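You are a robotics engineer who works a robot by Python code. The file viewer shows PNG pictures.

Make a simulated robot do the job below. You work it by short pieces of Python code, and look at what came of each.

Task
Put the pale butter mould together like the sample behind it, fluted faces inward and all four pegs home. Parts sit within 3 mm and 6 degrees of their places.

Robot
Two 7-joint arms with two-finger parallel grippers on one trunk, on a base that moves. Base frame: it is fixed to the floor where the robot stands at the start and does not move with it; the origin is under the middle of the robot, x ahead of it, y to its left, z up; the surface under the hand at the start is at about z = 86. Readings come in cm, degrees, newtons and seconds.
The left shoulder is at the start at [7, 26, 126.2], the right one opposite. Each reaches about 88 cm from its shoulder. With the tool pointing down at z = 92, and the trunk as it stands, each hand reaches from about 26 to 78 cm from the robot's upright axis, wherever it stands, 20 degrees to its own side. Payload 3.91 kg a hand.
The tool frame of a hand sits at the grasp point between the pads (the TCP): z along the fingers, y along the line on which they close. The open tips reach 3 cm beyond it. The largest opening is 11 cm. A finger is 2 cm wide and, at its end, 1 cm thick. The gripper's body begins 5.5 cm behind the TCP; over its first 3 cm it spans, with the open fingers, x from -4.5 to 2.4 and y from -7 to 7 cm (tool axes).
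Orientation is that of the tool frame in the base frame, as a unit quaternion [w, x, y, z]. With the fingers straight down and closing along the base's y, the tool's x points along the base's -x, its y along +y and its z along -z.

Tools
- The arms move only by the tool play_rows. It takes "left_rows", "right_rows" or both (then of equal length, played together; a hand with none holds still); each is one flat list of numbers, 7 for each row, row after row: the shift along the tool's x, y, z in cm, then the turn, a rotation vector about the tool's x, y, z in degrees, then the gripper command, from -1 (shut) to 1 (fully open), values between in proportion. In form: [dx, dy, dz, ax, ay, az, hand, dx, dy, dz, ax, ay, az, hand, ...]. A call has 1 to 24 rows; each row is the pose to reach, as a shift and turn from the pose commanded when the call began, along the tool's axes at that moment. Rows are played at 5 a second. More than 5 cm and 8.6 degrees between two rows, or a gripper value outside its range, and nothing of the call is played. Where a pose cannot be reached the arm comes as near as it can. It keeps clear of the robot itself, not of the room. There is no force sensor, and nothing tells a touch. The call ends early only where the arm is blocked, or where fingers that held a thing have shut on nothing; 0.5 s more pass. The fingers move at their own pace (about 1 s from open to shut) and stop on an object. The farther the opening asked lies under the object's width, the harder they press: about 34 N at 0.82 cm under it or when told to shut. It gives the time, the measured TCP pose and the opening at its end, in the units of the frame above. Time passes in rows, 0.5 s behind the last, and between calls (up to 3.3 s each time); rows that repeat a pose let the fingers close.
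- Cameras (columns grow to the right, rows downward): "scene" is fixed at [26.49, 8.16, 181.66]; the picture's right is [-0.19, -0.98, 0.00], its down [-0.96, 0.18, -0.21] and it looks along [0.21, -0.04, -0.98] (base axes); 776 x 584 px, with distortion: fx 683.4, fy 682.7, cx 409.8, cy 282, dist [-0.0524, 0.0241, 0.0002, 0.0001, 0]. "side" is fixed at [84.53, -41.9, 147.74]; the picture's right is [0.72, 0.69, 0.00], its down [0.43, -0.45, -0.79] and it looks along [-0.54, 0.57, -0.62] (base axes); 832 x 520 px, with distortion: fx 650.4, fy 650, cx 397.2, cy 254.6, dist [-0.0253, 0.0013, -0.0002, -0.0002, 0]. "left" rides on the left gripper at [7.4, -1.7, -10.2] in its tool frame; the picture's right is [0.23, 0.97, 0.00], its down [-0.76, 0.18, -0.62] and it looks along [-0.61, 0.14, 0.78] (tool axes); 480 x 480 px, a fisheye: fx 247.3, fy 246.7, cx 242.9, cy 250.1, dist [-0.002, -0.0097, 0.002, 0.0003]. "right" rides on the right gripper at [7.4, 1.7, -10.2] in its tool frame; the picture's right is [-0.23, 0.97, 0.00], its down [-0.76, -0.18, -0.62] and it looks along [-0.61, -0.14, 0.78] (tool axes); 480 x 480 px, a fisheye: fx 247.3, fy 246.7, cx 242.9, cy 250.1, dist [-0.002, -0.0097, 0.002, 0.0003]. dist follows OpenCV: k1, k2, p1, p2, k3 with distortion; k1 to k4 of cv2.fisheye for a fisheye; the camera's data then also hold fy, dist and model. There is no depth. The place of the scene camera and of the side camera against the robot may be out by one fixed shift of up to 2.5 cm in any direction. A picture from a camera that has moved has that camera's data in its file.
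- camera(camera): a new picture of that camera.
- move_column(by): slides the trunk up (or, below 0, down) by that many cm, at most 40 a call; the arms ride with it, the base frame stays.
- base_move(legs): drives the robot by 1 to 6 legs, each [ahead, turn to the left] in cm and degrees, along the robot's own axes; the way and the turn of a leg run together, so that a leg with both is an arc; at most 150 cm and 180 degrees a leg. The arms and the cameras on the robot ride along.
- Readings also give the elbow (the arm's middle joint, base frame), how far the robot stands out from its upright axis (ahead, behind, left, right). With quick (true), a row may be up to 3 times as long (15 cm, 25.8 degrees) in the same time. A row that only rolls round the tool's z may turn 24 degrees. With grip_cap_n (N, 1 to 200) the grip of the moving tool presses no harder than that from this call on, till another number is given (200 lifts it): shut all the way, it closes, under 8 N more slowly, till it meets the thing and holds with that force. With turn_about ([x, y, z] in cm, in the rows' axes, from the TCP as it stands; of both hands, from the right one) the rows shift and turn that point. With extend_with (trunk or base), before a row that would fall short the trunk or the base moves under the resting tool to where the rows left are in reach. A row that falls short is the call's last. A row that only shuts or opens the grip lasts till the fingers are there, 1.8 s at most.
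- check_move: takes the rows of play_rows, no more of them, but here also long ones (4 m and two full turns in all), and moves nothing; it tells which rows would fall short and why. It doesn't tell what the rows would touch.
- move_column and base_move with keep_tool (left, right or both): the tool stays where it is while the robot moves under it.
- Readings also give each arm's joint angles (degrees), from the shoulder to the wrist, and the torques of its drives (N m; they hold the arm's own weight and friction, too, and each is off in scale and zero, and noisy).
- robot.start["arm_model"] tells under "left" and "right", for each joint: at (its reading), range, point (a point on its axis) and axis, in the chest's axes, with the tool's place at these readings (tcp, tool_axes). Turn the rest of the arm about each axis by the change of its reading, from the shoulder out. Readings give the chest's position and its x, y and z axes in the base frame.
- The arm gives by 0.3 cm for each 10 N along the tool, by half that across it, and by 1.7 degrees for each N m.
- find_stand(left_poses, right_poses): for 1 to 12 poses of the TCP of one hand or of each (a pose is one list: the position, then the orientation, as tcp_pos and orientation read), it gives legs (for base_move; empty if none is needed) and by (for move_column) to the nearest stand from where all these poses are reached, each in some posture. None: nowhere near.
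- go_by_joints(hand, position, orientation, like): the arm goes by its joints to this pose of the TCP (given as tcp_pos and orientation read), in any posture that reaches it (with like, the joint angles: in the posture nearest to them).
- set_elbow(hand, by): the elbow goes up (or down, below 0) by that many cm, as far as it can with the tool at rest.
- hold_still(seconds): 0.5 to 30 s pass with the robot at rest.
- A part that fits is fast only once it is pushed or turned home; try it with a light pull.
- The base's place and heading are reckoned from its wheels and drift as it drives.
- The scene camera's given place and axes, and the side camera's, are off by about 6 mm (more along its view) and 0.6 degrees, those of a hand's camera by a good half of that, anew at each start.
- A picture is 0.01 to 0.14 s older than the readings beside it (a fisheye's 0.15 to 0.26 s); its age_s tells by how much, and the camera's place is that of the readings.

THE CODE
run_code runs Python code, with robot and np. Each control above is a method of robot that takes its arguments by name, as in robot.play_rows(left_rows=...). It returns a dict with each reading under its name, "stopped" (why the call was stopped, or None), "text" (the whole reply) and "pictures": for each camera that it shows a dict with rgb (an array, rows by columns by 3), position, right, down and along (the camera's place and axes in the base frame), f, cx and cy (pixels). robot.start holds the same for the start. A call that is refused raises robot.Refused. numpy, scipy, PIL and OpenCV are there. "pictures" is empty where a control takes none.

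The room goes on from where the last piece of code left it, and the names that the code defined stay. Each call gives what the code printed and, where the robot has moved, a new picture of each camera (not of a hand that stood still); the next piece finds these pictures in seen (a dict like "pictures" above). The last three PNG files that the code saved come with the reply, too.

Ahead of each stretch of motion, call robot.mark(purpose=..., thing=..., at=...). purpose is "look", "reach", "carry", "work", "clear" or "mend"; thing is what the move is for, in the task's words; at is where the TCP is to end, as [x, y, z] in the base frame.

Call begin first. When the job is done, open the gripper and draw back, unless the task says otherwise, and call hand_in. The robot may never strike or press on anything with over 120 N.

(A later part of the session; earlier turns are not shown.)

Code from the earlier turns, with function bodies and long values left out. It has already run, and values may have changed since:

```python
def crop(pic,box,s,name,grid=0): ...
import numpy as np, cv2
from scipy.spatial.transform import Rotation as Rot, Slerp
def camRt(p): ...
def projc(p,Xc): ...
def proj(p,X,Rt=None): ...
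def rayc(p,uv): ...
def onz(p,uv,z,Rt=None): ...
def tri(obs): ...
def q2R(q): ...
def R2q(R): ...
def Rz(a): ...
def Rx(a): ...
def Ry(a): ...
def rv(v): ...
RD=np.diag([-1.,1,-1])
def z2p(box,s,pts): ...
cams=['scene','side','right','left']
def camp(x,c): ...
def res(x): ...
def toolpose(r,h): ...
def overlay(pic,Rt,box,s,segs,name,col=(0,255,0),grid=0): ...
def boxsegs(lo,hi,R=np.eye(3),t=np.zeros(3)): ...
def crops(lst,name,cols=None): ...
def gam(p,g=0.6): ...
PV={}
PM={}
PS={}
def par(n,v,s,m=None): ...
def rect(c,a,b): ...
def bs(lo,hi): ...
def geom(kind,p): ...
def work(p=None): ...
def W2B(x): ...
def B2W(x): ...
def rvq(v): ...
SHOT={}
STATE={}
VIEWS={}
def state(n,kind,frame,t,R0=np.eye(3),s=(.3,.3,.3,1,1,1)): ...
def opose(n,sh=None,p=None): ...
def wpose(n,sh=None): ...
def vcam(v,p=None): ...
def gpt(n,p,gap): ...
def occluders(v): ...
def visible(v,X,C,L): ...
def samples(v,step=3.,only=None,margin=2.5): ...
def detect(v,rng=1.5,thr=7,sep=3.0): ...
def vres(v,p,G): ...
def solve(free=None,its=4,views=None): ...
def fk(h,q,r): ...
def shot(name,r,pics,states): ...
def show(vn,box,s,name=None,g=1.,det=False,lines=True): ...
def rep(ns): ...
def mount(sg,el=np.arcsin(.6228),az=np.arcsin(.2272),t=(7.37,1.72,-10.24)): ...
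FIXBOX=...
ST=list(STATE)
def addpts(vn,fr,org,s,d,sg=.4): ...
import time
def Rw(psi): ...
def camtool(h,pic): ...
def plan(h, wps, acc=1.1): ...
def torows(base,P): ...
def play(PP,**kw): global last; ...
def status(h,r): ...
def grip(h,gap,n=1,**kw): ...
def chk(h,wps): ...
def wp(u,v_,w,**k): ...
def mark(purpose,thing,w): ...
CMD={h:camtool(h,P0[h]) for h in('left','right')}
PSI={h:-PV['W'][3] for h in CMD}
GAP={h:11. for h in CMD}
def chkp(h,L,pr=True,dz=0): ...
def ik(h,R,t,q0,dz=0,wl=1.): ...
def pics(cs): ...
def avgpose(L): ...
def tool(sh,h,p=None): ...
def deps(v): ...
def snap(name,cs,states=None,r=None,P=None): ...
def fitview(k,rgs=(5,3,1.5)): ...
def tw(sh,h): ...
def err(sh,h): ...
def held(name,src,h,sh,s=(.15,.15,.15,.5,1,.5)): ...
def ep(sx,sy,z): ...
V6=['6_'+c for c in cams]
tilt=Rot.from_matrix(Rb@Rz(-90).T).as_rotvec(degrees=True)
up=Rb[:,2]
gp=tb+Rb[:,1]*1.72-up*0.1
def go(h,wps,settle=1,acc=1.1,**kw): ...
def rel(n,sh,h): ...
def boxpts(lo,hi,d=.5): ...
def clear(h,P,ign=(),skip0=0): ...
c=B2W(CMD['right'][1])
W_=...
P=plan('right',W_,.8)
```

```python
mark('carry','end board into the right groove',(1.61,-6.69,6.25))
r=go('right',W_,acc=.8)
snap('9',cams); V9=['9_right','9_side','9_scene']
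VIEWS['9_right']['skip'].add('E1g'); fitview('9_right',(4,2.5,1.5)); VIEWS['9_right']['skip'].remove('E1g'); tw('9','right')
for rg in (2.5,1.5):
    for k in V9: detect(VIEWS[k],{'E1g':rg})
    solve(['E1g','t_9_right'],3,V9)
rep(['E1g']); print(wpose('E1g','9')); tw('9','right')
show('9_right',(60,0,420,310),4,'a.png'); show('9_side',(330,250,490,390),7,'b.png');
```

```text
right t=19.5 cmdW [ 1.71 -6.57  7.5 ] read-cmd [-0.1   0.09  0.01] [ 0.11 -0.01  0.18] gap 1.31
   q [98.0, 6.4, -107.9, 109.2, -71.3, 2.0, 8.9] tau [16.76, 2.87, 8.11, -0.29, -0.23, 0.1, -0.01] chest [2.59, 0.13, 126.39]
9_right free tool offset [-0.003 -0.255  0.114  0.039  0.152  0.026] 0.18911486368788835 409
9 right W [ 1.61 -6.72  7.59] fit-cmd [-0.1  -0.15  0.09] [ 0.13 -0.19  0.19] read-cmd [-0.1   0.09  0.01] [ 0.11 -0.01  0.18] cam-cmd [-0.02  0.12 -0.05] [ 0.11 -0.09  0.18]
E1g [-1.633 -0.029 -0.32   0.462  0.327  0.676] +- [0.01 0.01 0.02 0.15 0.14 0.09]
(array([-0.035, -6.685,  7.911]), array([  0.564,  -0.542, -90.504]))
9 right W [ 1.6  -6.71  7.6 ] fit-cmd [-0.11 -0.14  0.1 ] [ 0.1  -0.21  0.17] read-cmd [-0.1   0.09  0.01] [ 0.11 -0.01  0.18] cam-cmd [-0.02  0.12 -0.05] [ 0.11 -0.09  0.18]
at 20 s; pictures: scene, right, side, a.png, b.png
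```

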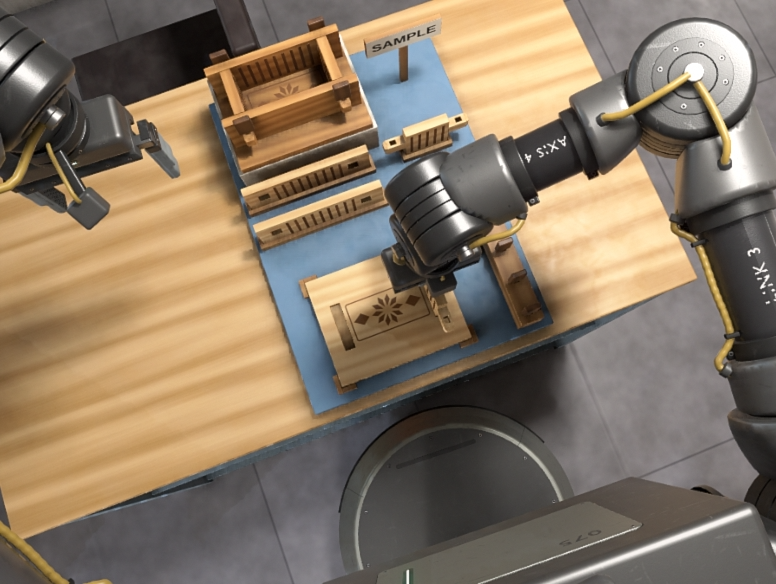

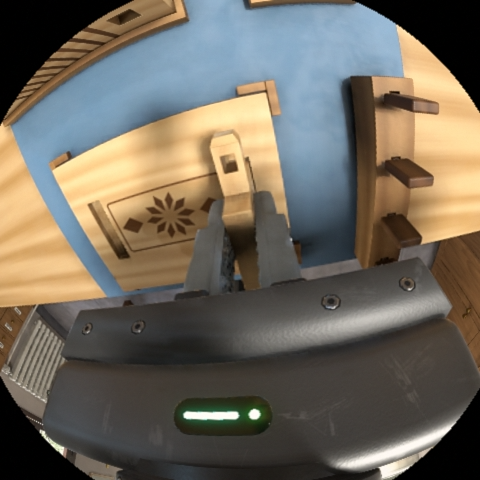

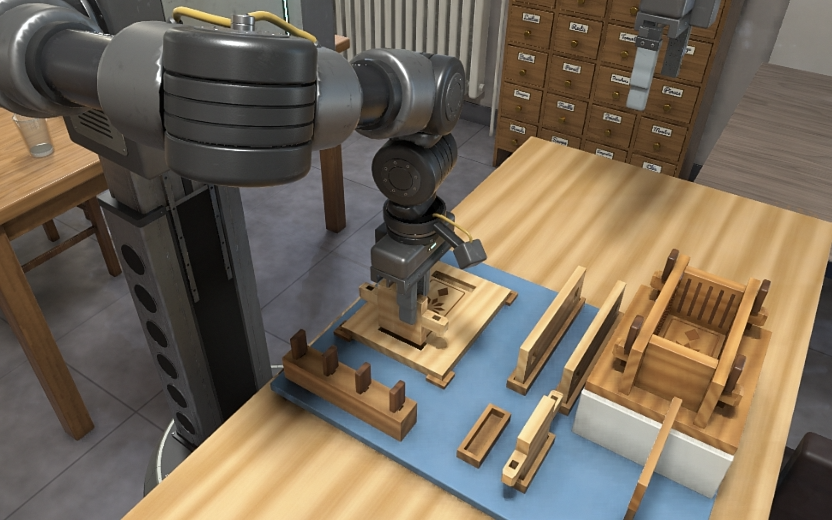

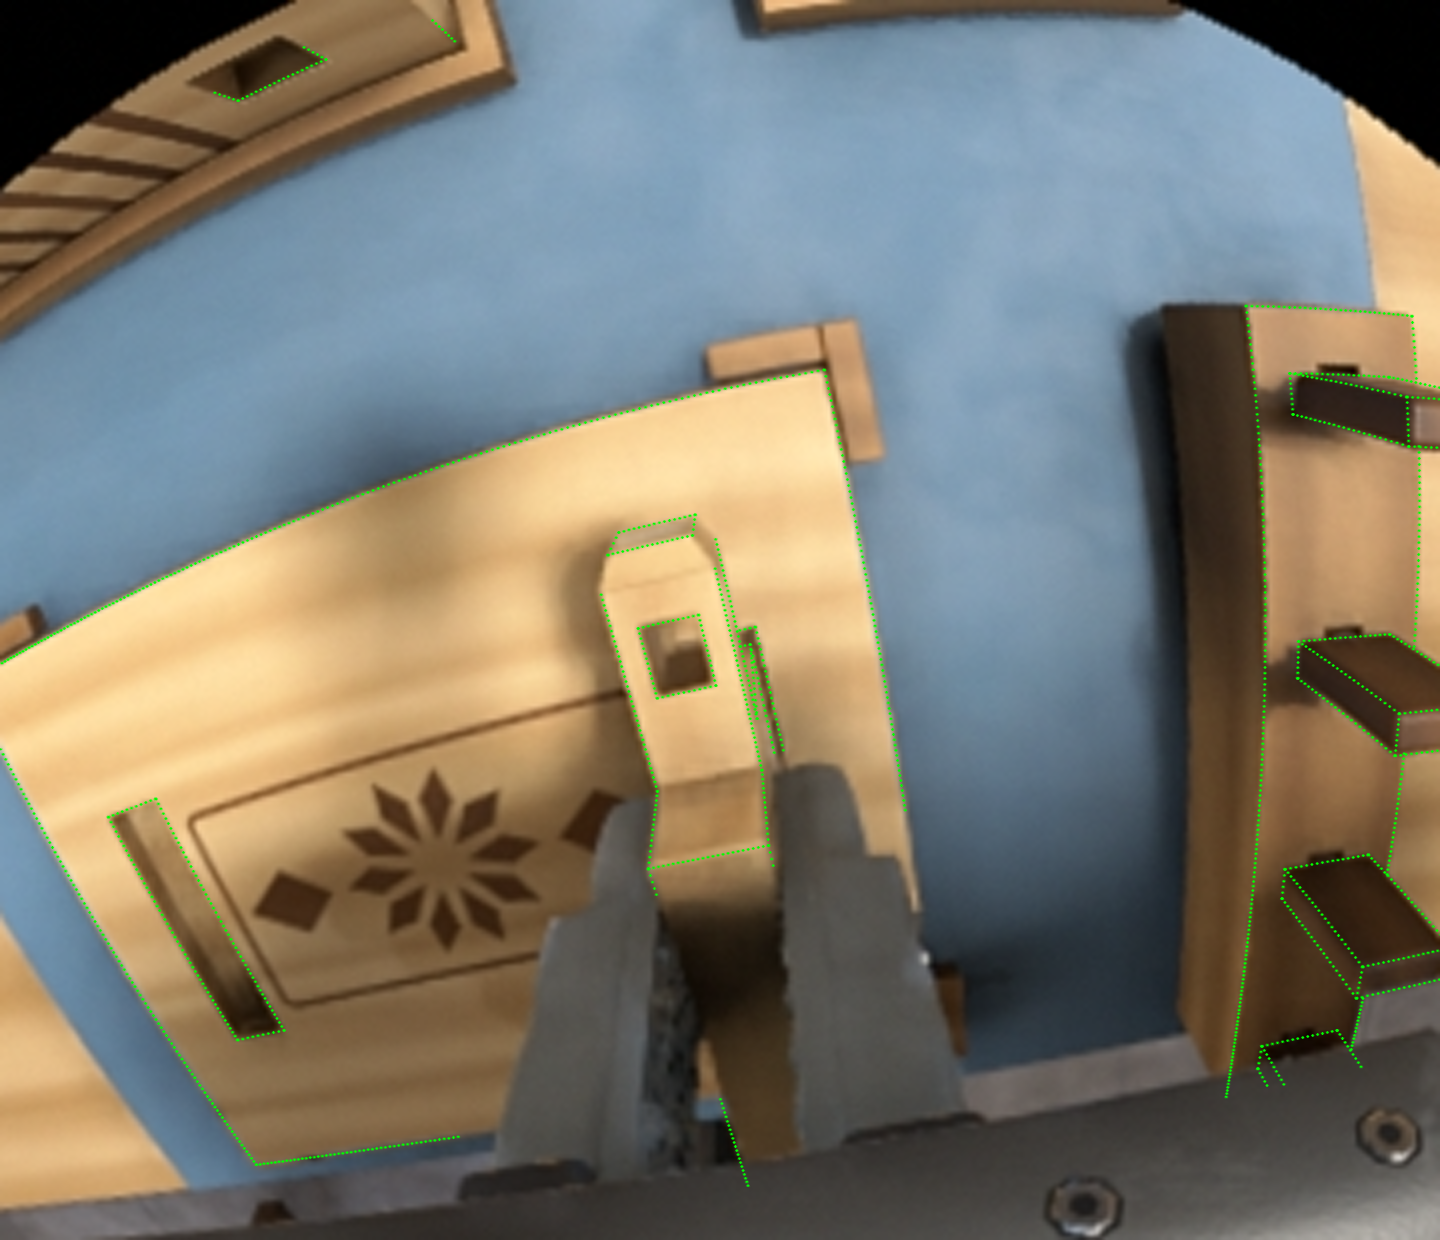

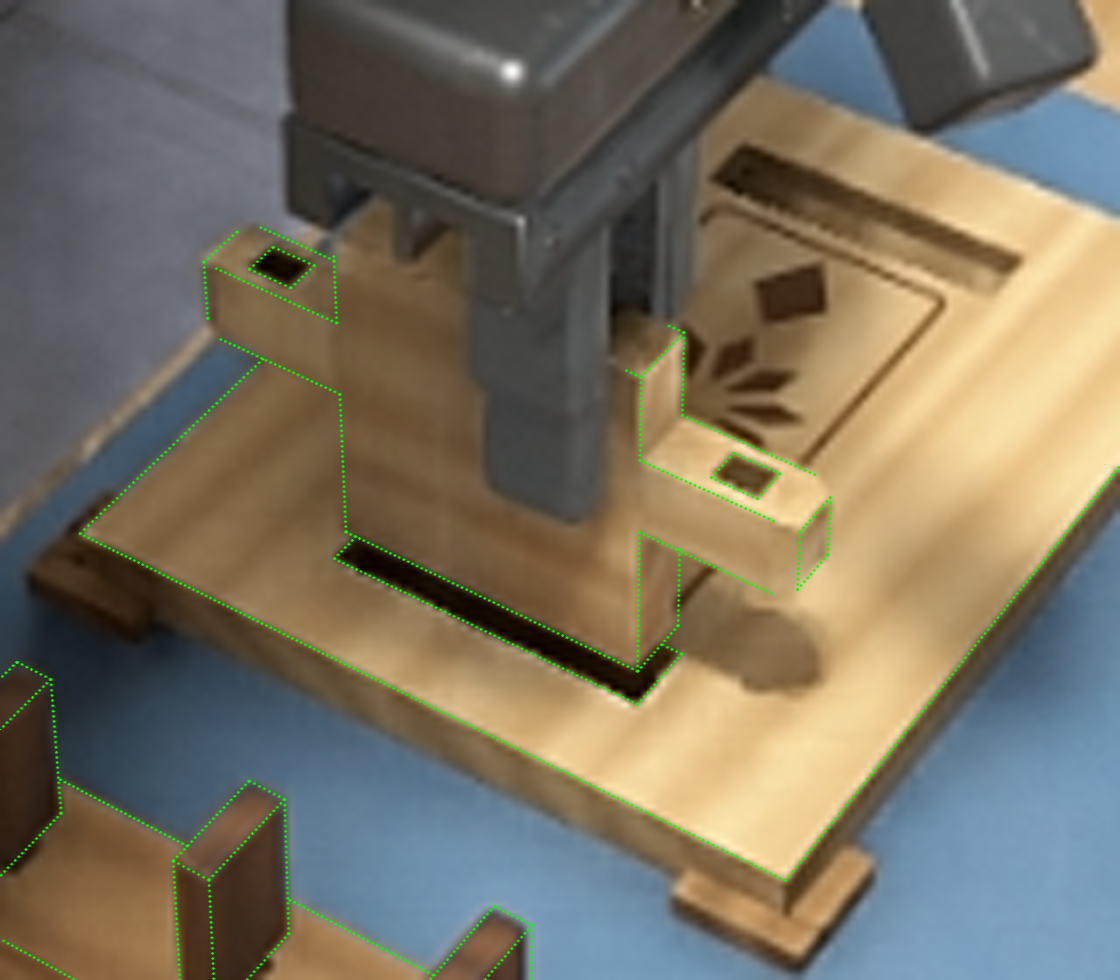

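```python
for k in ('4_right','2_scene','6_left','9_left'): VIEWS.pop(k,None)
PS['E1g']=np.array([.2,.03,.2,.25,1,.25])
t0=time.time()
for i in range(2):
    for k in VIEWS:
        if k!='2_side': detect(VIEWS[k],1.3)
    solve(its=2)
print(time.time()-t0)
rep(['W','odo','c_right','c_left','c_side','c_scene','arm_left','arm_right','gapo','dG','dB','dE','dS','dP','E2','S1','S2','E1g'])
print({k:round(v.get('rms',0),2) for k,v in VIEWS.items()})
for s in '1236789': tw(s,'right')
def corners(n,sh):
    R,t=opose(n,sh); print(n,'top',wpose(n,sh),'bottom corners\n',np.array([B2W(t+R@np.array(ep(a,b,1)(PV))) for a in(1,-1) for b in(1,-1)]))
corners('E1g','9')
```

```text
70.51716828346252
W [43.817  6.715 89.007  9.893] +- [0.03 0.04 0.05 0.08]
odo [-0.001  0.018  0.082] +- [0.06 0.08 0.08]
c_right [ 0.094  0.391 -0.066 -0.398 -0.245  0.274] +- [0.04 0.05 0.05 0.01 0.01 0.04]
c_left [-0.111  0.005  0.105 -0.294  0.385  0.34 ] +- [0.08 0.08 0.06 0.02 0.01 0.05]
c_side [-0.016 -0.054  0.063  0.051  0.098 -0.922] +- [0.03 0.06 0.05 0.25 0.3  0.34]
c_scene [-0.173  0.165  0.284 -0.016  0.116 -0.312] +- [0.04 0.05 0.07 0.26 0.28 0.34]
arm_left [-0.035  0.012 -0.043 -0.019  0.045  0.017] +- [0.06 0.06 0.05 0.08 0.08 0.08]
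arm_right [ 0.    -0.     0.    -0.069 -0.021  0.012] +- [0.   0.   0.   0.05 0.05 0.08]
gapo 0.081 +- [0.01]
dG [ 0.932  2.952  2.316 -6.459  4.598  2.525  2.255  5.525 -5.62  -7.494] +- [0.01 0.04 0.02 0.04 0.02 0.01 0.02 0.02 0.05 0.04]
dB [7.791 9.597 3.382 6.699 0.764] +- [0.01 0.01 0.01 0.01 0.  ]
dE [0.686 3.253 7.234 1.974 3.746 6.402 5.98  0.179 4.997 0.368 0.478] +- [0.   0.   0.01 0.   0.01 0.01 0.3  0.01 0.01 0.   0.  ]
dS [0.574 9.188 6.538 6.694 0.784 2.81  0.921] +- [0.   0.01 0.01 0.01 0.01 0.02 0.01]
dP [0.354 1.029 3.315 0.28  0.28  2.5  ] +- [0.   0.01 0.02 0.1  0.1  0.5 ]
E2 [ 21.496 -13.989   6.189   0.031  -0.093   0.045] +- [0.03 0.02 0.02 0.05 0.07 0.03]
S1 [15.992  3.997  5.493  0.04   0.097  0.044] +- [0.02 0.01 0.01 0.05 0.1  0.03]
S2 [21.493  4.005  5.498  0.014 -0.055  0.039] +- [0.02 0.01 0.01 0.05 0.1  0.03]
E1g [-1.605 -0.019 -0.373  0.138  0.007  0.325] +- [0.01 0.01 0.04 0.11 0.1  0.09]
{'0_scene': 0.1, '0_right': 0.13, '0_left': 0.17, '0_side': 0.11, '1_left': 0.14, '1_right': 0.15, '2_right': 0.17, '2_side': 0.1, '3_right': 0.18, '6_scene': 0.1, '6_side': 0.12, '6_right': 0.15, '7_right': 0.25, '8_right': 0.2, '8_scene': 0.1, '9_scene': 0.1, '9_side': 0.12, '9_right': 0.18}
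1 right W [ -7.05 -16.43  31.65] fit-cmd [ 0.11  0.16 -0.15] [-0.06  0.    0.09] read-cmd [0.03 0.03 0.03] [ 0.    0.09 -0.  ] cam-cmd [-0.03 -0.03 -0.03] [-0.   -0.09  0.  ]
2 right W [ 15.87 -14.27  10.64] fit-cmd [ 0.   -0.08 -0.22] [-0.22  0.47 -0.12] read-cmd [ 0.04  0.12 -0.27] [-0.05  0.41 -0.01] cam-cmd [ 0.07 -0.19 -0.22] [-0.14  0.41 -0.07]
3 right W [ 16.01 -13.9    6.04] fit-cmd [ 0.02  0.02 -0.16] [-0.32  0.36  0.28] read-cmd [ 0.07  0.01 -0.08] [-0.13  0.42  0.13] cam-cmd [ 0.03 -0.08 -0.1 ] [-0.23  0.36  0.26]
6 right W [ 3.56 -8.26 11.45] fit-cmd [-0.06 -0.    0.05] [-0.    0.13  0.17] read-cmd [ 0.09  0.12 -0.09] [0.03 0.14 0.22] cam-cmd [-0.03 -0.16  0.06] [0.09 0.09 0.16]
7 right W [  9.84 -20.46   6.  ] fit-cmd [-0.07 -0.12  0.14] [ 0.01 -0.16  0.1 ] read-cmd [-0.05 -0.01 -0.05] [ 0.08 -0.14  0.02] cam-cmd [-0.14 -0.13  0.15] [ 0.13 -0.03  0.14]
8 right W [  9.85 -16.27   3.08] fit-cmd [-0.19 -0.01  0.03] [-0.01 -0.07  0.05] read-cmd [-0.23  0.07 -0.06] [ 0.08 -0.14  0.02] cam-cmd [-0.24  0.11  0.01] [ 0.13 -0.07 -0.01]
9 right W [ 1.59 -6.7   7.58] fit-cmd [-0.1  -0.03  0.03] [ 0.07 -0.19  0.14] read-cmd [-0.1   0.09  0.01] [ 0.11 -0.01  0.18] cam-cmd [-0.02  0.12 -0.05] [ 0.11 -0.09  0.18]
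E1g top (array([-0.017, -6.686,  7.946]), array([  0.205,  -0.2  , -90.157])) bottom corners
 [[ 3.259 -7.355  0.721]
 [-3.247 -7.338  0.698]
 [ 3.263 -5.982  0.726]
 [-3.243 -5.965  0.703]]
at 20 s; pictures: none, as the robot has not moved
```

```python
def cur(h):
    R0,t0=CMD[h]; return B2W(t0),Rot.from_matrix(work()[0].T@R0@(Rz(PSI[h])@RD).T).as_rotvec(degrees=True)
c,tl=cur('right')
r=go('right',[wp(*(c+[0,-.02,-.35]),tilt=tl+[-.15,.15,.1],v=.4),wp(*(c+[0,-.02,-1.44]),v=.4)])
def measure(sh,h,obj,cs,rgs=(3,1.5),refit=True):
    snap(sh,cs); V=[sh+'_'+c for c in cs]; k=sh+'_'+h
    VIEWS[k]['skip']|=set(obj); fitview(k,rgs); VIEWS[k]['skip']-=set(obj)
    for rg in (2.5,1.5):
        for k in V: detect(VIEWS[k],{o:rg for o in obj})
        solve((list(obj) if refit else [])+[SHOT[sh]['tool'][h][2]],3,V)
    tw(sh,h); rep(obj)
    for o in obj: print(o,wpose(o,sh))
def fork(src,name,s=None):
    STATE[name]=STATE[src]; par(name,PV[src].copy(),PS[src] if s is None else s,PM[src].copy() if s is None else None); ST[ST.index(src)]=name
fork('E1g','E1g2')
measure('10','right',['E1g2'],['right','side','scene']); corners('E1g2','10')
show('10_side',(330,250,490,390),7,'b.png');
```

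```text
right t=20.6 cmdW [ 1.69 -6.69  6.11] read-cmd [-0.13  0.21  0.05] [ 0.16 -0.04  0.08] gap 1.31
   q [96.9, 5.9, -109.7, 108.3, -69.9, 0.7, 8.3] tau [16.71, 2.38, 7.34, -0.31, -0.07, -0.01, -0.05] chest [2.49, 0.22, 126.4]
10_right free tool offset [ 0.027 -0.143  0.109  0.07   0.027  0.008] 0.17550845794824796 421
10 right W [ 1.57 -6.74  6.34] fit-cmd [-0.13 -0.05  0.23] [0.07 0.01 0.02] read-cmd [-0.13  0.21  0.05] [ 0.16 -0.04  0.08] cam-cmd [-0.16 -0.07  0.17] [ 0.15 -0.1  -0.04]
E1g2 [-1.619 -0.018 -0.322  0.135  0.413  0.321] +- [0.01 0.01 0.02 0.15 0.16 0.09]
E1g2 (array([-0.052, -6.727,  6.662]), array([  0.053,  -0.251, -90.177]))
E1g2 top (array([-0.052, -6.727,  6.662]), array([  0.053,  -0.251, -90.177])) bottom corners
 [[ 3.231 -7.417 -0.559]
 [-3.275 -7.397 -0.587]
 [ 3.235 -6.044 -0.557]
 [-3.271 -6.024 -0.586]]
at 21 s; pictures: scene, right, side, b.png
```

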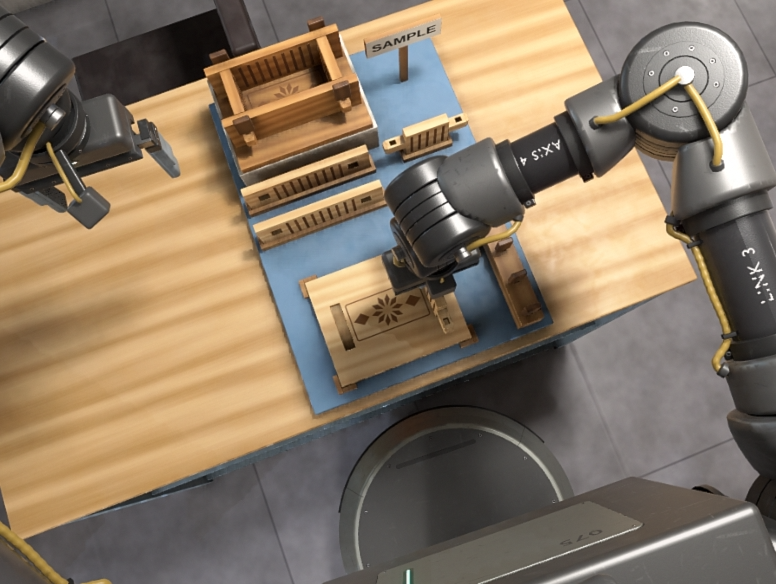

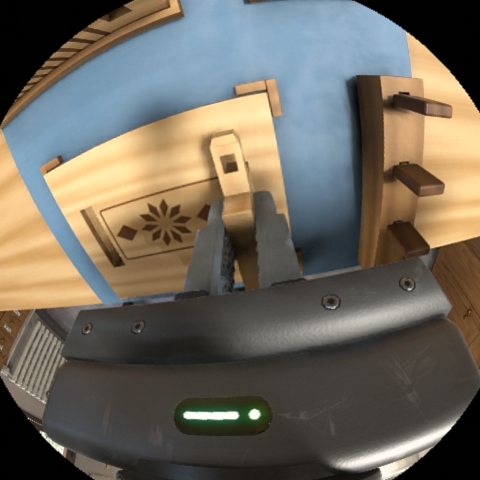

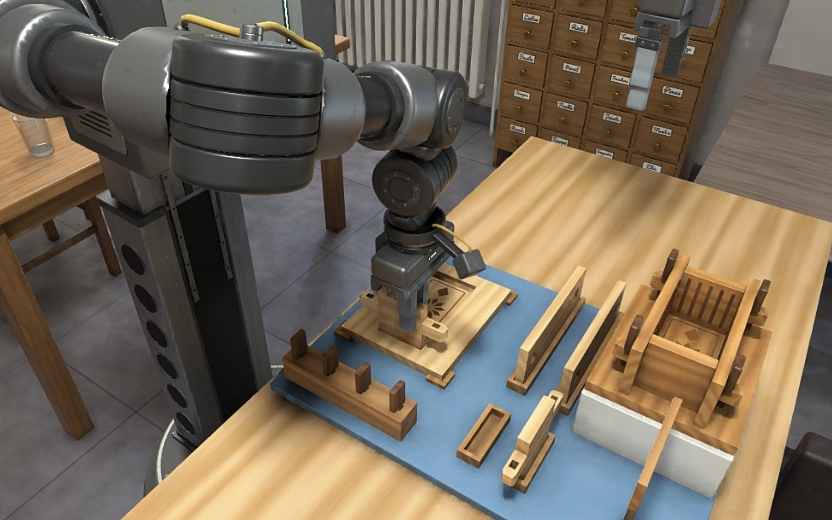

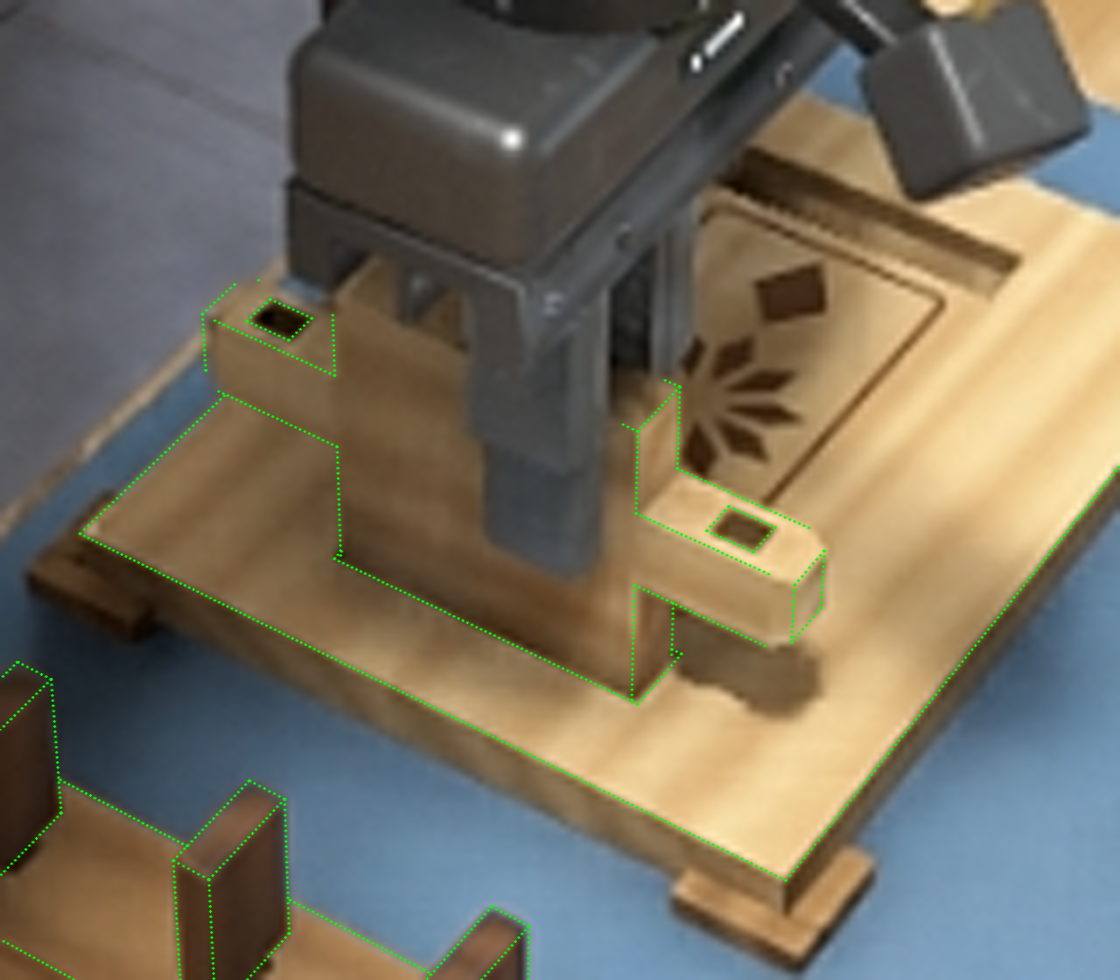

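```python
c,tl=cur('right')
r=go('right',[wp(*(c+[.03,.02,-.2]),v=.3)],settle=0)
mark('clear','end board in the right groove',(1.6,-6.7,11.5))
r=grip('right',3.0)
state('Er','E','W',(0,-6.7,6.54),Rz(-90),s=(.2,.2,.2,1,1,1.5)); ST[ST.index('E1g2')]='Er'
c,tl=cur('right'); e=PV['E2'][:3]
W_=[wp(c[0],c[1],9.3,v=2),wp(c[0],c[1],12,v=3,r=2.5),wp(e[0],e[1],12.5,psi=-270,tilt=(0,0,0),r=2,v=3.5),wp(e[0],e[1],10.4,v=1.5)]
b=clear('right',plan('right',W_)); chk('right',W_)
assert min(v[0] for v in b.values())>.4
mark('reach','far end board',(e[0],e[1],6))
r=go('right',W_)
measure('11','right',['Er'],['right','side','scene'],(4,2.5,1.5)); rel('E2','11','right')
```

```text
right t=21.1 cmdW [ 1.72 -6.67  5.91] read-cmd [-0.15  0.18  0.24] [ 0.27 -0.05  0.08] gap 1.31
   q [96.8, 5.9, -109.7, 108.1, -69.8, 0.7, 8.1] tau [14.4, 0.72, 6.38, -0.3, -0.08, 0.1, -0.03] chest [2.36, 0.17, 126.39]
right t=21.7 cmdW [ 1.72 -6.67  5.91] read-cmd [-0.1   0.2  -0.07] [ 0.16 -0.04 -0.15] gap 3.02
   q [96.5, 5.7, -109.9, 108.1, -69.7, 0.4, 8.3] tau [17.26, 2.25, 7.83, 0.03, -0.2, -0.07, -0.01] chest [2.55, 0.14, 126.39]
17 rows; clearances [(('fing', 'Er'), (0.78, 1.0)), (('fing', 'E2'), (1.46, 17.0))]
17 rows
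every row is in reach
right t=25.6 cmdW [ 21.5  -13.99  10.4 ] read-cmd [-0.11  0.12  0.05] [-0.15  0.18 -0.08] gap 3.02
   q [100.3, 2.0, -119.9, 58.2, -69.8, 24.2, 54.7] tau [21.13, 3.03, 6.2, -3.0, -0.2, -0.05, 0.02] chest [2.55, 0.2, 126.39]
11_right free tool offset [ 0.081 -0.014 -0.048  0.037  0.039 -0.013] 0.21397233670114899 248
11 right W [ 21.45 -13.99  10.41] fit-cmd [-0.05 -0.    0.01] [-0.16  0.2  -0.05] read-cmd [-0.11  0.12  0.05] [-0.15  0.18 -0.08] cam-cmd [-0.15 -0.07  0.07] [ 0.03  0.31 -0.01]
Er [-0.037 -6.645  6.571  0.096  0.161  0.102] +- [0.01 0.01 0.01 0.21 0.15 0.13]
Er (array([-0.037, -6.645,  6.571]), array([  0.096,   0.161, -89.898]))
E2 in tool [-0.015 -0.061  4.224] [ 0.29  -0.196 -0.092]
at 26 s; pictures: scene, right, side
```

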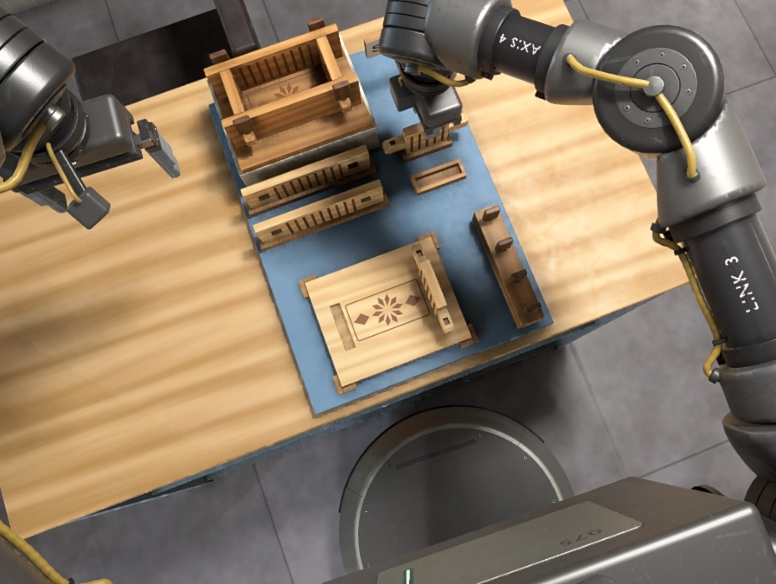

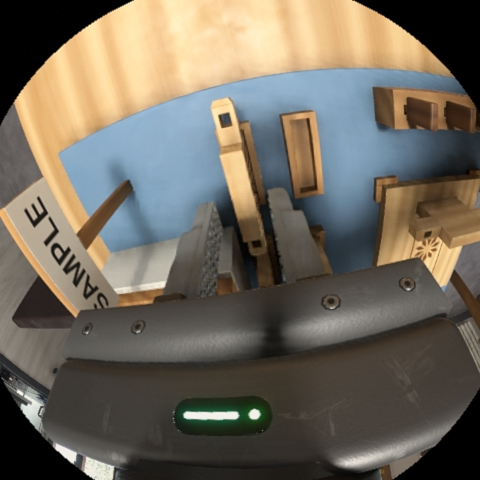

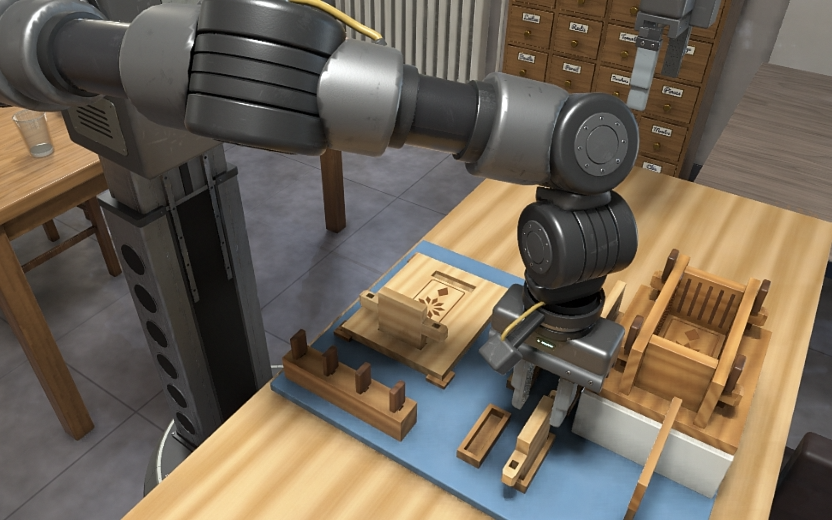

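```python
c,tl=cur('right')
r=go('right',[wp(*(c+[.05,0,-4.5]),tilt=tl+[.15,-.2,.05],v=1.5)],settle=0)
r=grip('right',0,2)
snap('12',['right']); VIEWS['12_right']['skip'].add('E2'); fitview('12_right',(3,1.5)); tw('12','right'); rel('E2','12','right')
held('E2h','E2','right','12',s=(.2,.03,.2,.25,1,.25)); SHOT['12']['states']=list(ST)
for rg in (2.5,1.5):
    detect(VIEWS['12_right'],{'E2h':rg}); solve(['E2h','t_12_right'],3,['12_right'])
rep(['E2h'])
c,tl=cur('right')
W_=[wp(c[0],c[1],7.8,v=1.),wp(c[0],c[1],10.4,v=2,r=2),wp(11.5,-9.5,10.4,psi=-258,v=2.8,r=5),wp(7.5,2,10.4,psi=-218,v=2.8,r=4),wp(.1,6.72,9.8,psi=-180,tilt=(0,.1,0),v=2.5,r=1.5),wp(.1,6.72,7.5,v=1.)]
b=clear('right',plan('right',W_,.8),skip0=9); chk('right',W_)
```

```text
right t=26.9 cmdW [ 21.55 -13.99   5.9 ] read-cmd [0.07 0.09 0.03] [ 0.06 -0.22  0.2 ] gap 3.02
   q [95.8, 2.0, -120.3, 56.9, -66.7, 20.7, 54.7] tau [20.97, 2.46, 5.95, -2.33, -0.2, -0.02, -0.01] chest [2.59, 0.2, 126.39]
right t=27.9 cmdW [ 21.55 -13.99   5.9 ] read-cmd [-0.18  0.13  0.06] [ 0.14 -0.15  0.04] gap 1.32
   q [95.8, 2.1, -120.2, 57.0, -66.8, 20.8, 54.7] tau [20.47, 2.44, 5.86, -2.37, -0.19, -0.09, -0.03] chest [2.56, 0.18, 126.39]
12_right free tool offset [ 0.004 -0.008  0.01  -0.175  0.207 -0.033] 0.1163388715084341 114
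12 right W [ 21.44 -13.95   6.04] fit-cmd [-0.1   0.04  0.14] [-0.16  0.02  0.06] read-cmd [-0.18  0.13  0.06] [ 0.14 -0.15  0.04] cam-cmd [-0.03 -0.02  0.19] [ 0.09 -0.14 -0.01]
E2 in tool [ 0.044 -0.053 -0.151] [-0.087 -0.044  0.063]
E2h [ 0.062 -0.011 -0.113  0.063 -0.262 -0.163] +- [0.01 0.01 0.02 0.15 0.18 0.08]
20 rows; clearances [(('E2h', 'B'), (0.36, 20.0)), (('E2h', 'fix4'), (1.35, 3.3)), (('E2h', 'S1'), (1.35, 6.3)), (('E2h', 'fix0'), (1.53, 3.3)), (('E2h', 'fix5'), (1.71, 20.0))]
19 rows
every row is in reach
at 28 s; pictures: scene, right, side
```

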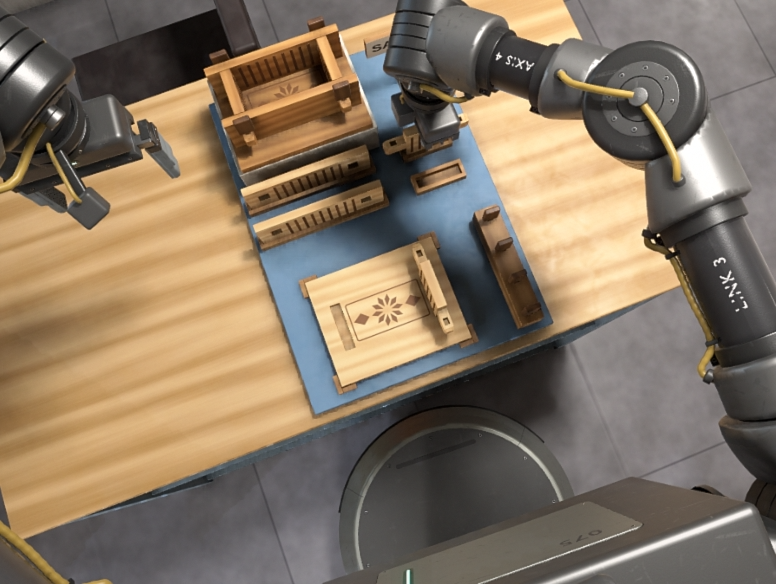

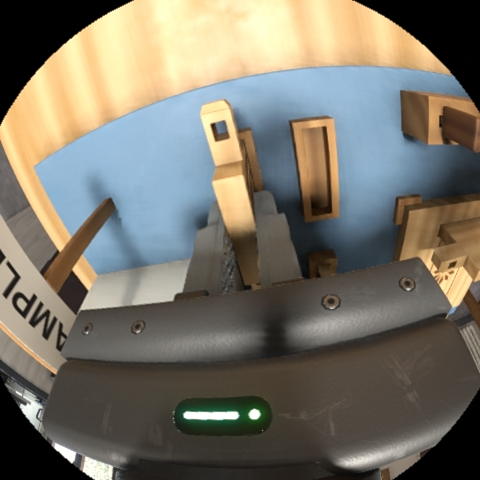

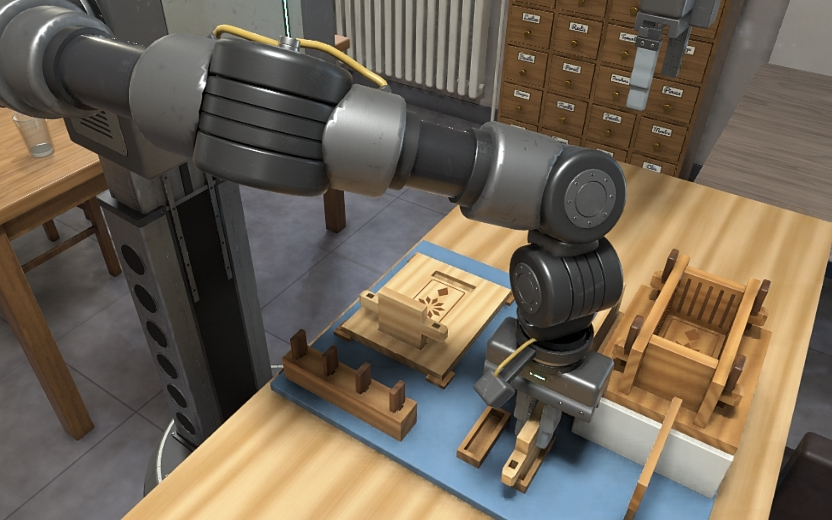

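```python
W_[-2]=wp(.04,6.7,9.8,psi=-180,tilt=(0,.1,0),v=2.5,r=1.5); W_[-1]=wp(.04,6.7,7.6,v=1.)
mark('carry','end board into the left groove',(0,6.7,6.4))
r=go('right',W_,acc=.8)
measure('13','right',['E2h'],['right','side','scene'],(4,2.5,1.5)); corners('E2h','13')
show('13_right',(60,0,460,310),3,'a.png'); show('13_side',(370,180,530,340),7,'b.png');
```

```text
right t=32.6 cmdW [0.04 6.7  7.6 ] read-cmd [-0.09  0.06 -0.25] [-0.23 -0.08  0.32] gap 1.32
   q [104.1, -15.8, -114.8, 94.1, -60.6, 11.7, 16.9] tau [16.22, 6.68, 8.02, -2.21, -0.35, 0.08, 0.07] chest [2.58, 0.2, 126.36]
13_right free tool offset [ 0.018  0.125  0.077  0.067 -0.391  0.478] 0.25944771630643154 350
13 right W [-0.08  6.73  7.49] fit-cmd [-0.12  0.03 -0.11] [-0.25  0.21 -0.02] read-cmd [-0.09  0.06 -0.25] [-0.23 -0.08  0.32] cam-cmd [-0.12 -0.26 -0.09] [-0.1   0.04  0.2 ]
E2h [ 0.069  0.008 -0.113  0.401  0.525 -0.051] +- [0.01 0.01 0.02 0.15 0.14 0.08]
E2h (array([-0.009,  6.722,  7.606]), array([ 0.151, -0.214, 90.031]))
E2h top (array([-0.009,  6.722,  7.606]), array([ 0.151, -0.214, 90.031])) bottom corners
 [[-3.235  7.426  0.362]
 [ 3.271  7.429  0.386]
 [-3.234  6.053  0.359]
 [ 3.271  6.056  0.383]]
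at 33 s; pictures: scene, right, side, a.png, b.png
```

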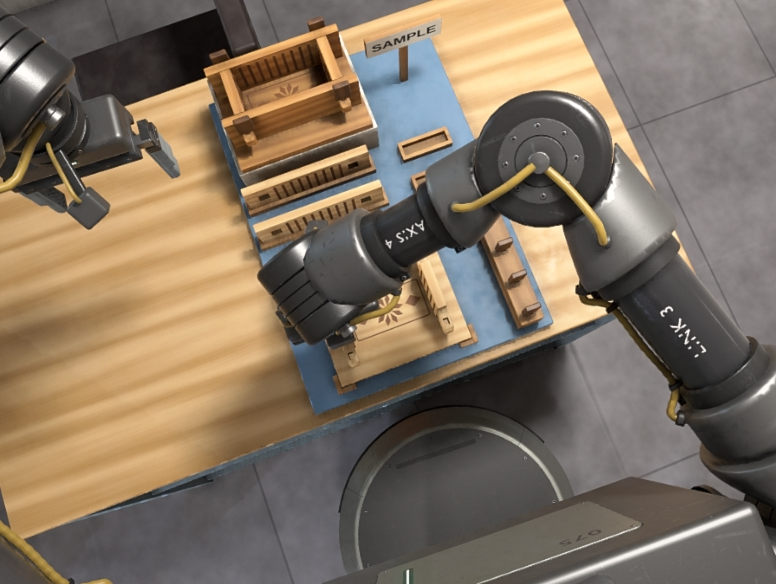

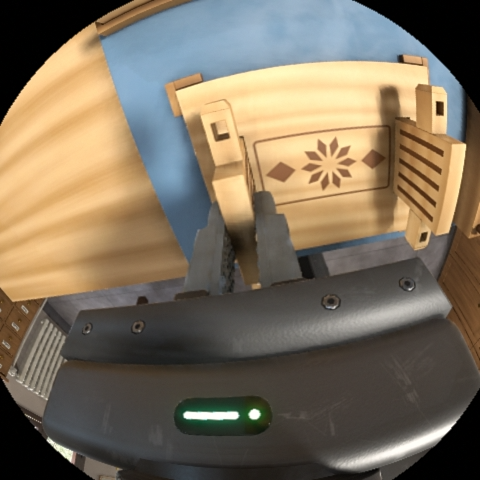

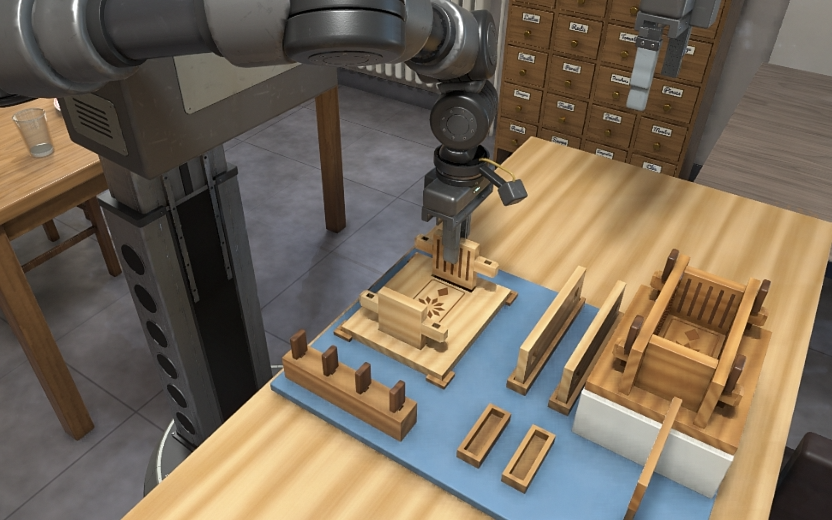

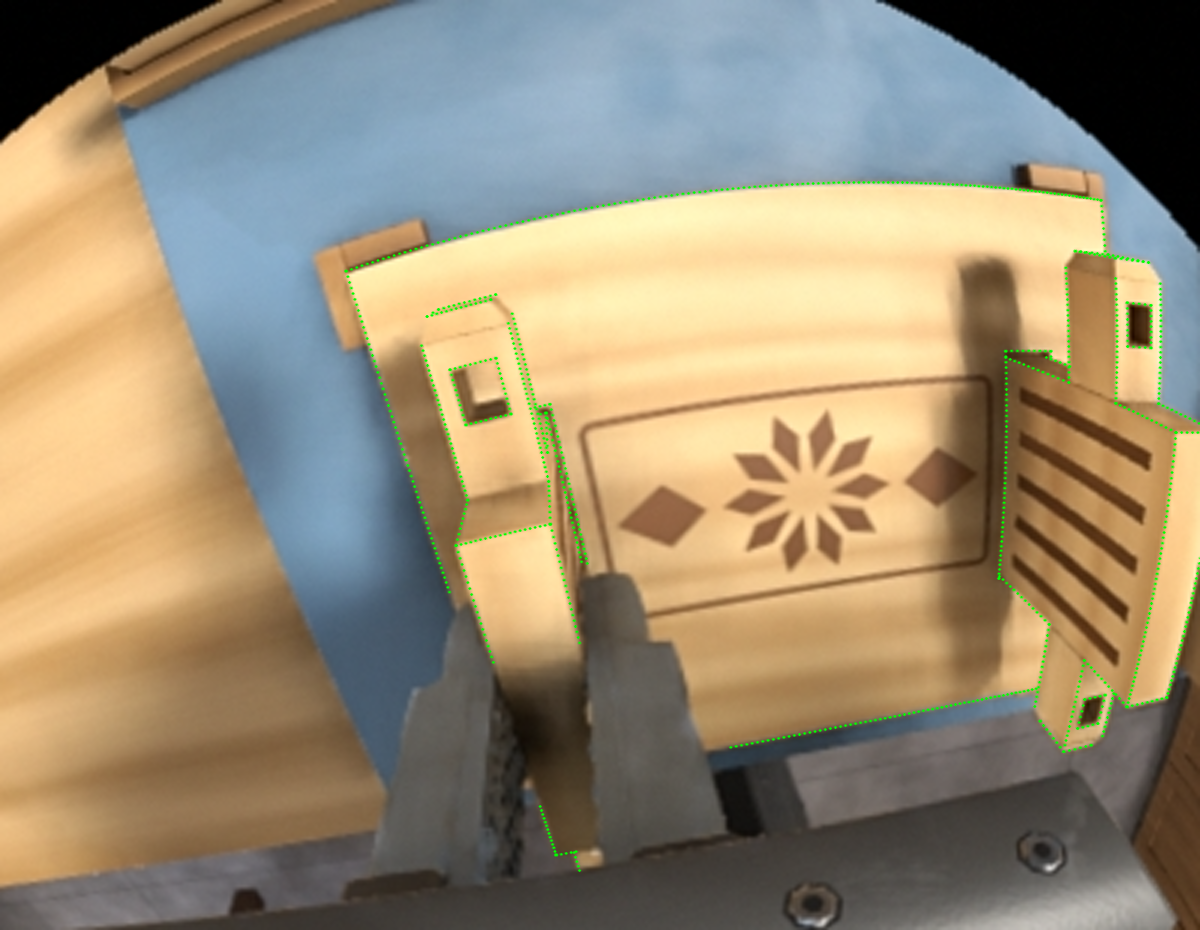

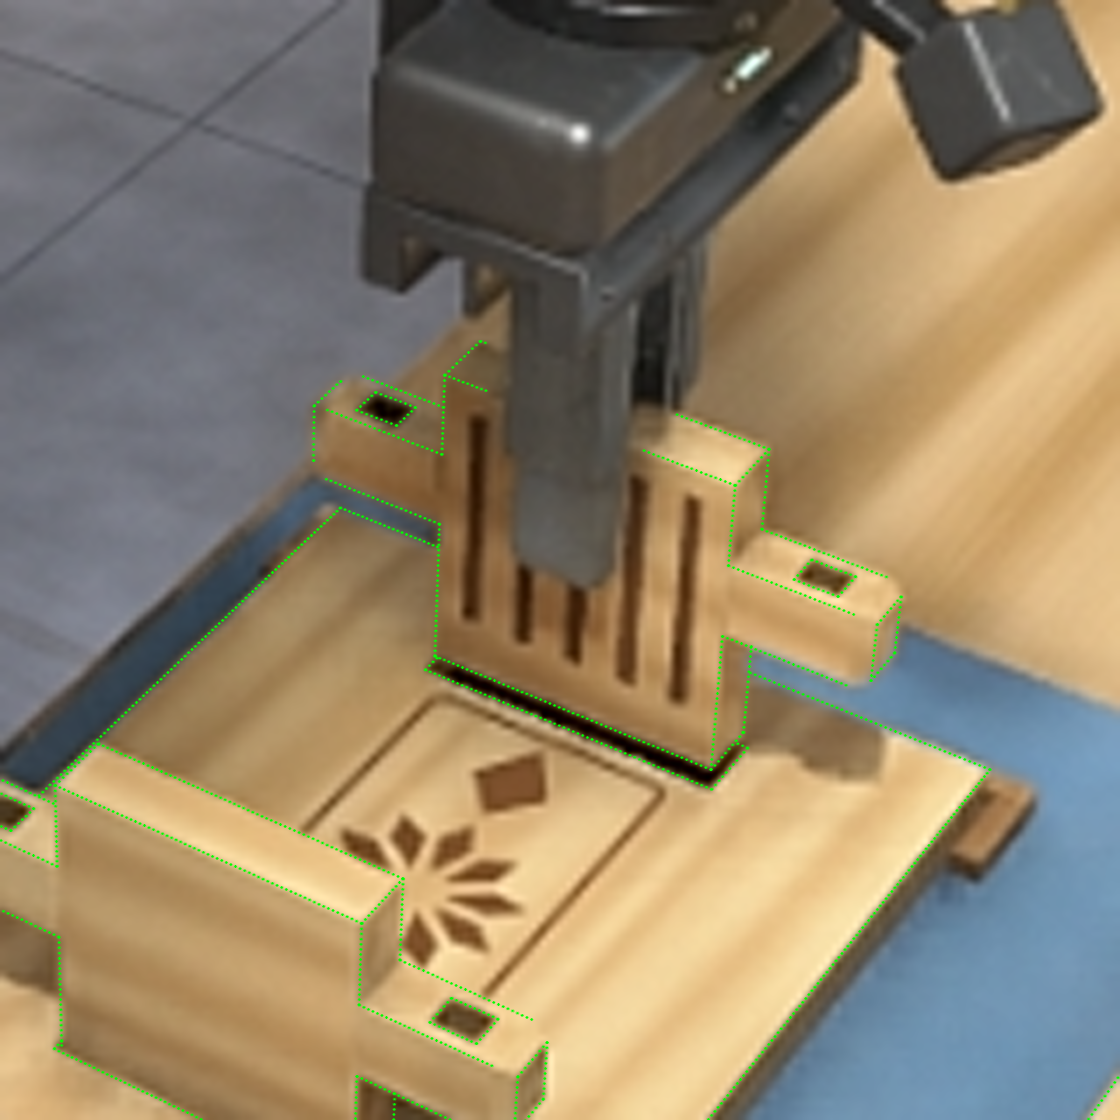

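```python
c,tl=cur('right')
r=go('right',[wp(*(c+[0,-.02,-1.27]),v=.4)])
fork('E2h','E2h2')
measure('14','right',['E2h2'],['right','side','scene']); corners('E2h2','14')
```

```text
right t=33.8 cmdW [0.04 6.68 6.33] read-cmd [0.09 0.17 0.17] [-0.09  0.14  0.09] gap 1.32
   q [102.8, -16.1, -115.7, 93.3, -60.2, 10.9, 16.5] tau [14.13, 3.44, 6.88, -1.52, -0.05, 0.26, -0.02] chest [2.58, 0.17, 126.36]
14_right free tool offset [-0.068 -0.069 -0.098 -0.117 -0.08  -0.076] 0.24735895445742023 358
14 right W [-0.01  6.71  6.4 ] fit-cmd [-0.05  0.03  0.07] [-0.26  0.2   0.07] read-cmd [0.09 0.17 0.17] [-0.09  0.14  0.09] cam-cmd [-0.02  0.01  0.15] [-0.15  0.17 -0.12]
E2h2 [ 0.078  0.01  -0.162  0.368 -0.081 -0.083] +- [0.01 0.01 0.02 0.15 0.18 0.08]
E2h2 (array([0.073, 6.703, 6.566]), array([ 0.106,  0.387, 90.149]))
E2h2 top (array([0.073, 6.703, 6.566]), array([ 0.106,  0.387, 90.149])) bottom corners
 [[-3.23   7.395 -0.644]
 [ 3.275  7.411 -0.688]
 [-3.227  6.022 -0.647]
 [ 3.279  6.039 -0.691]]
at 34 s; pictures: scene, right, side
```

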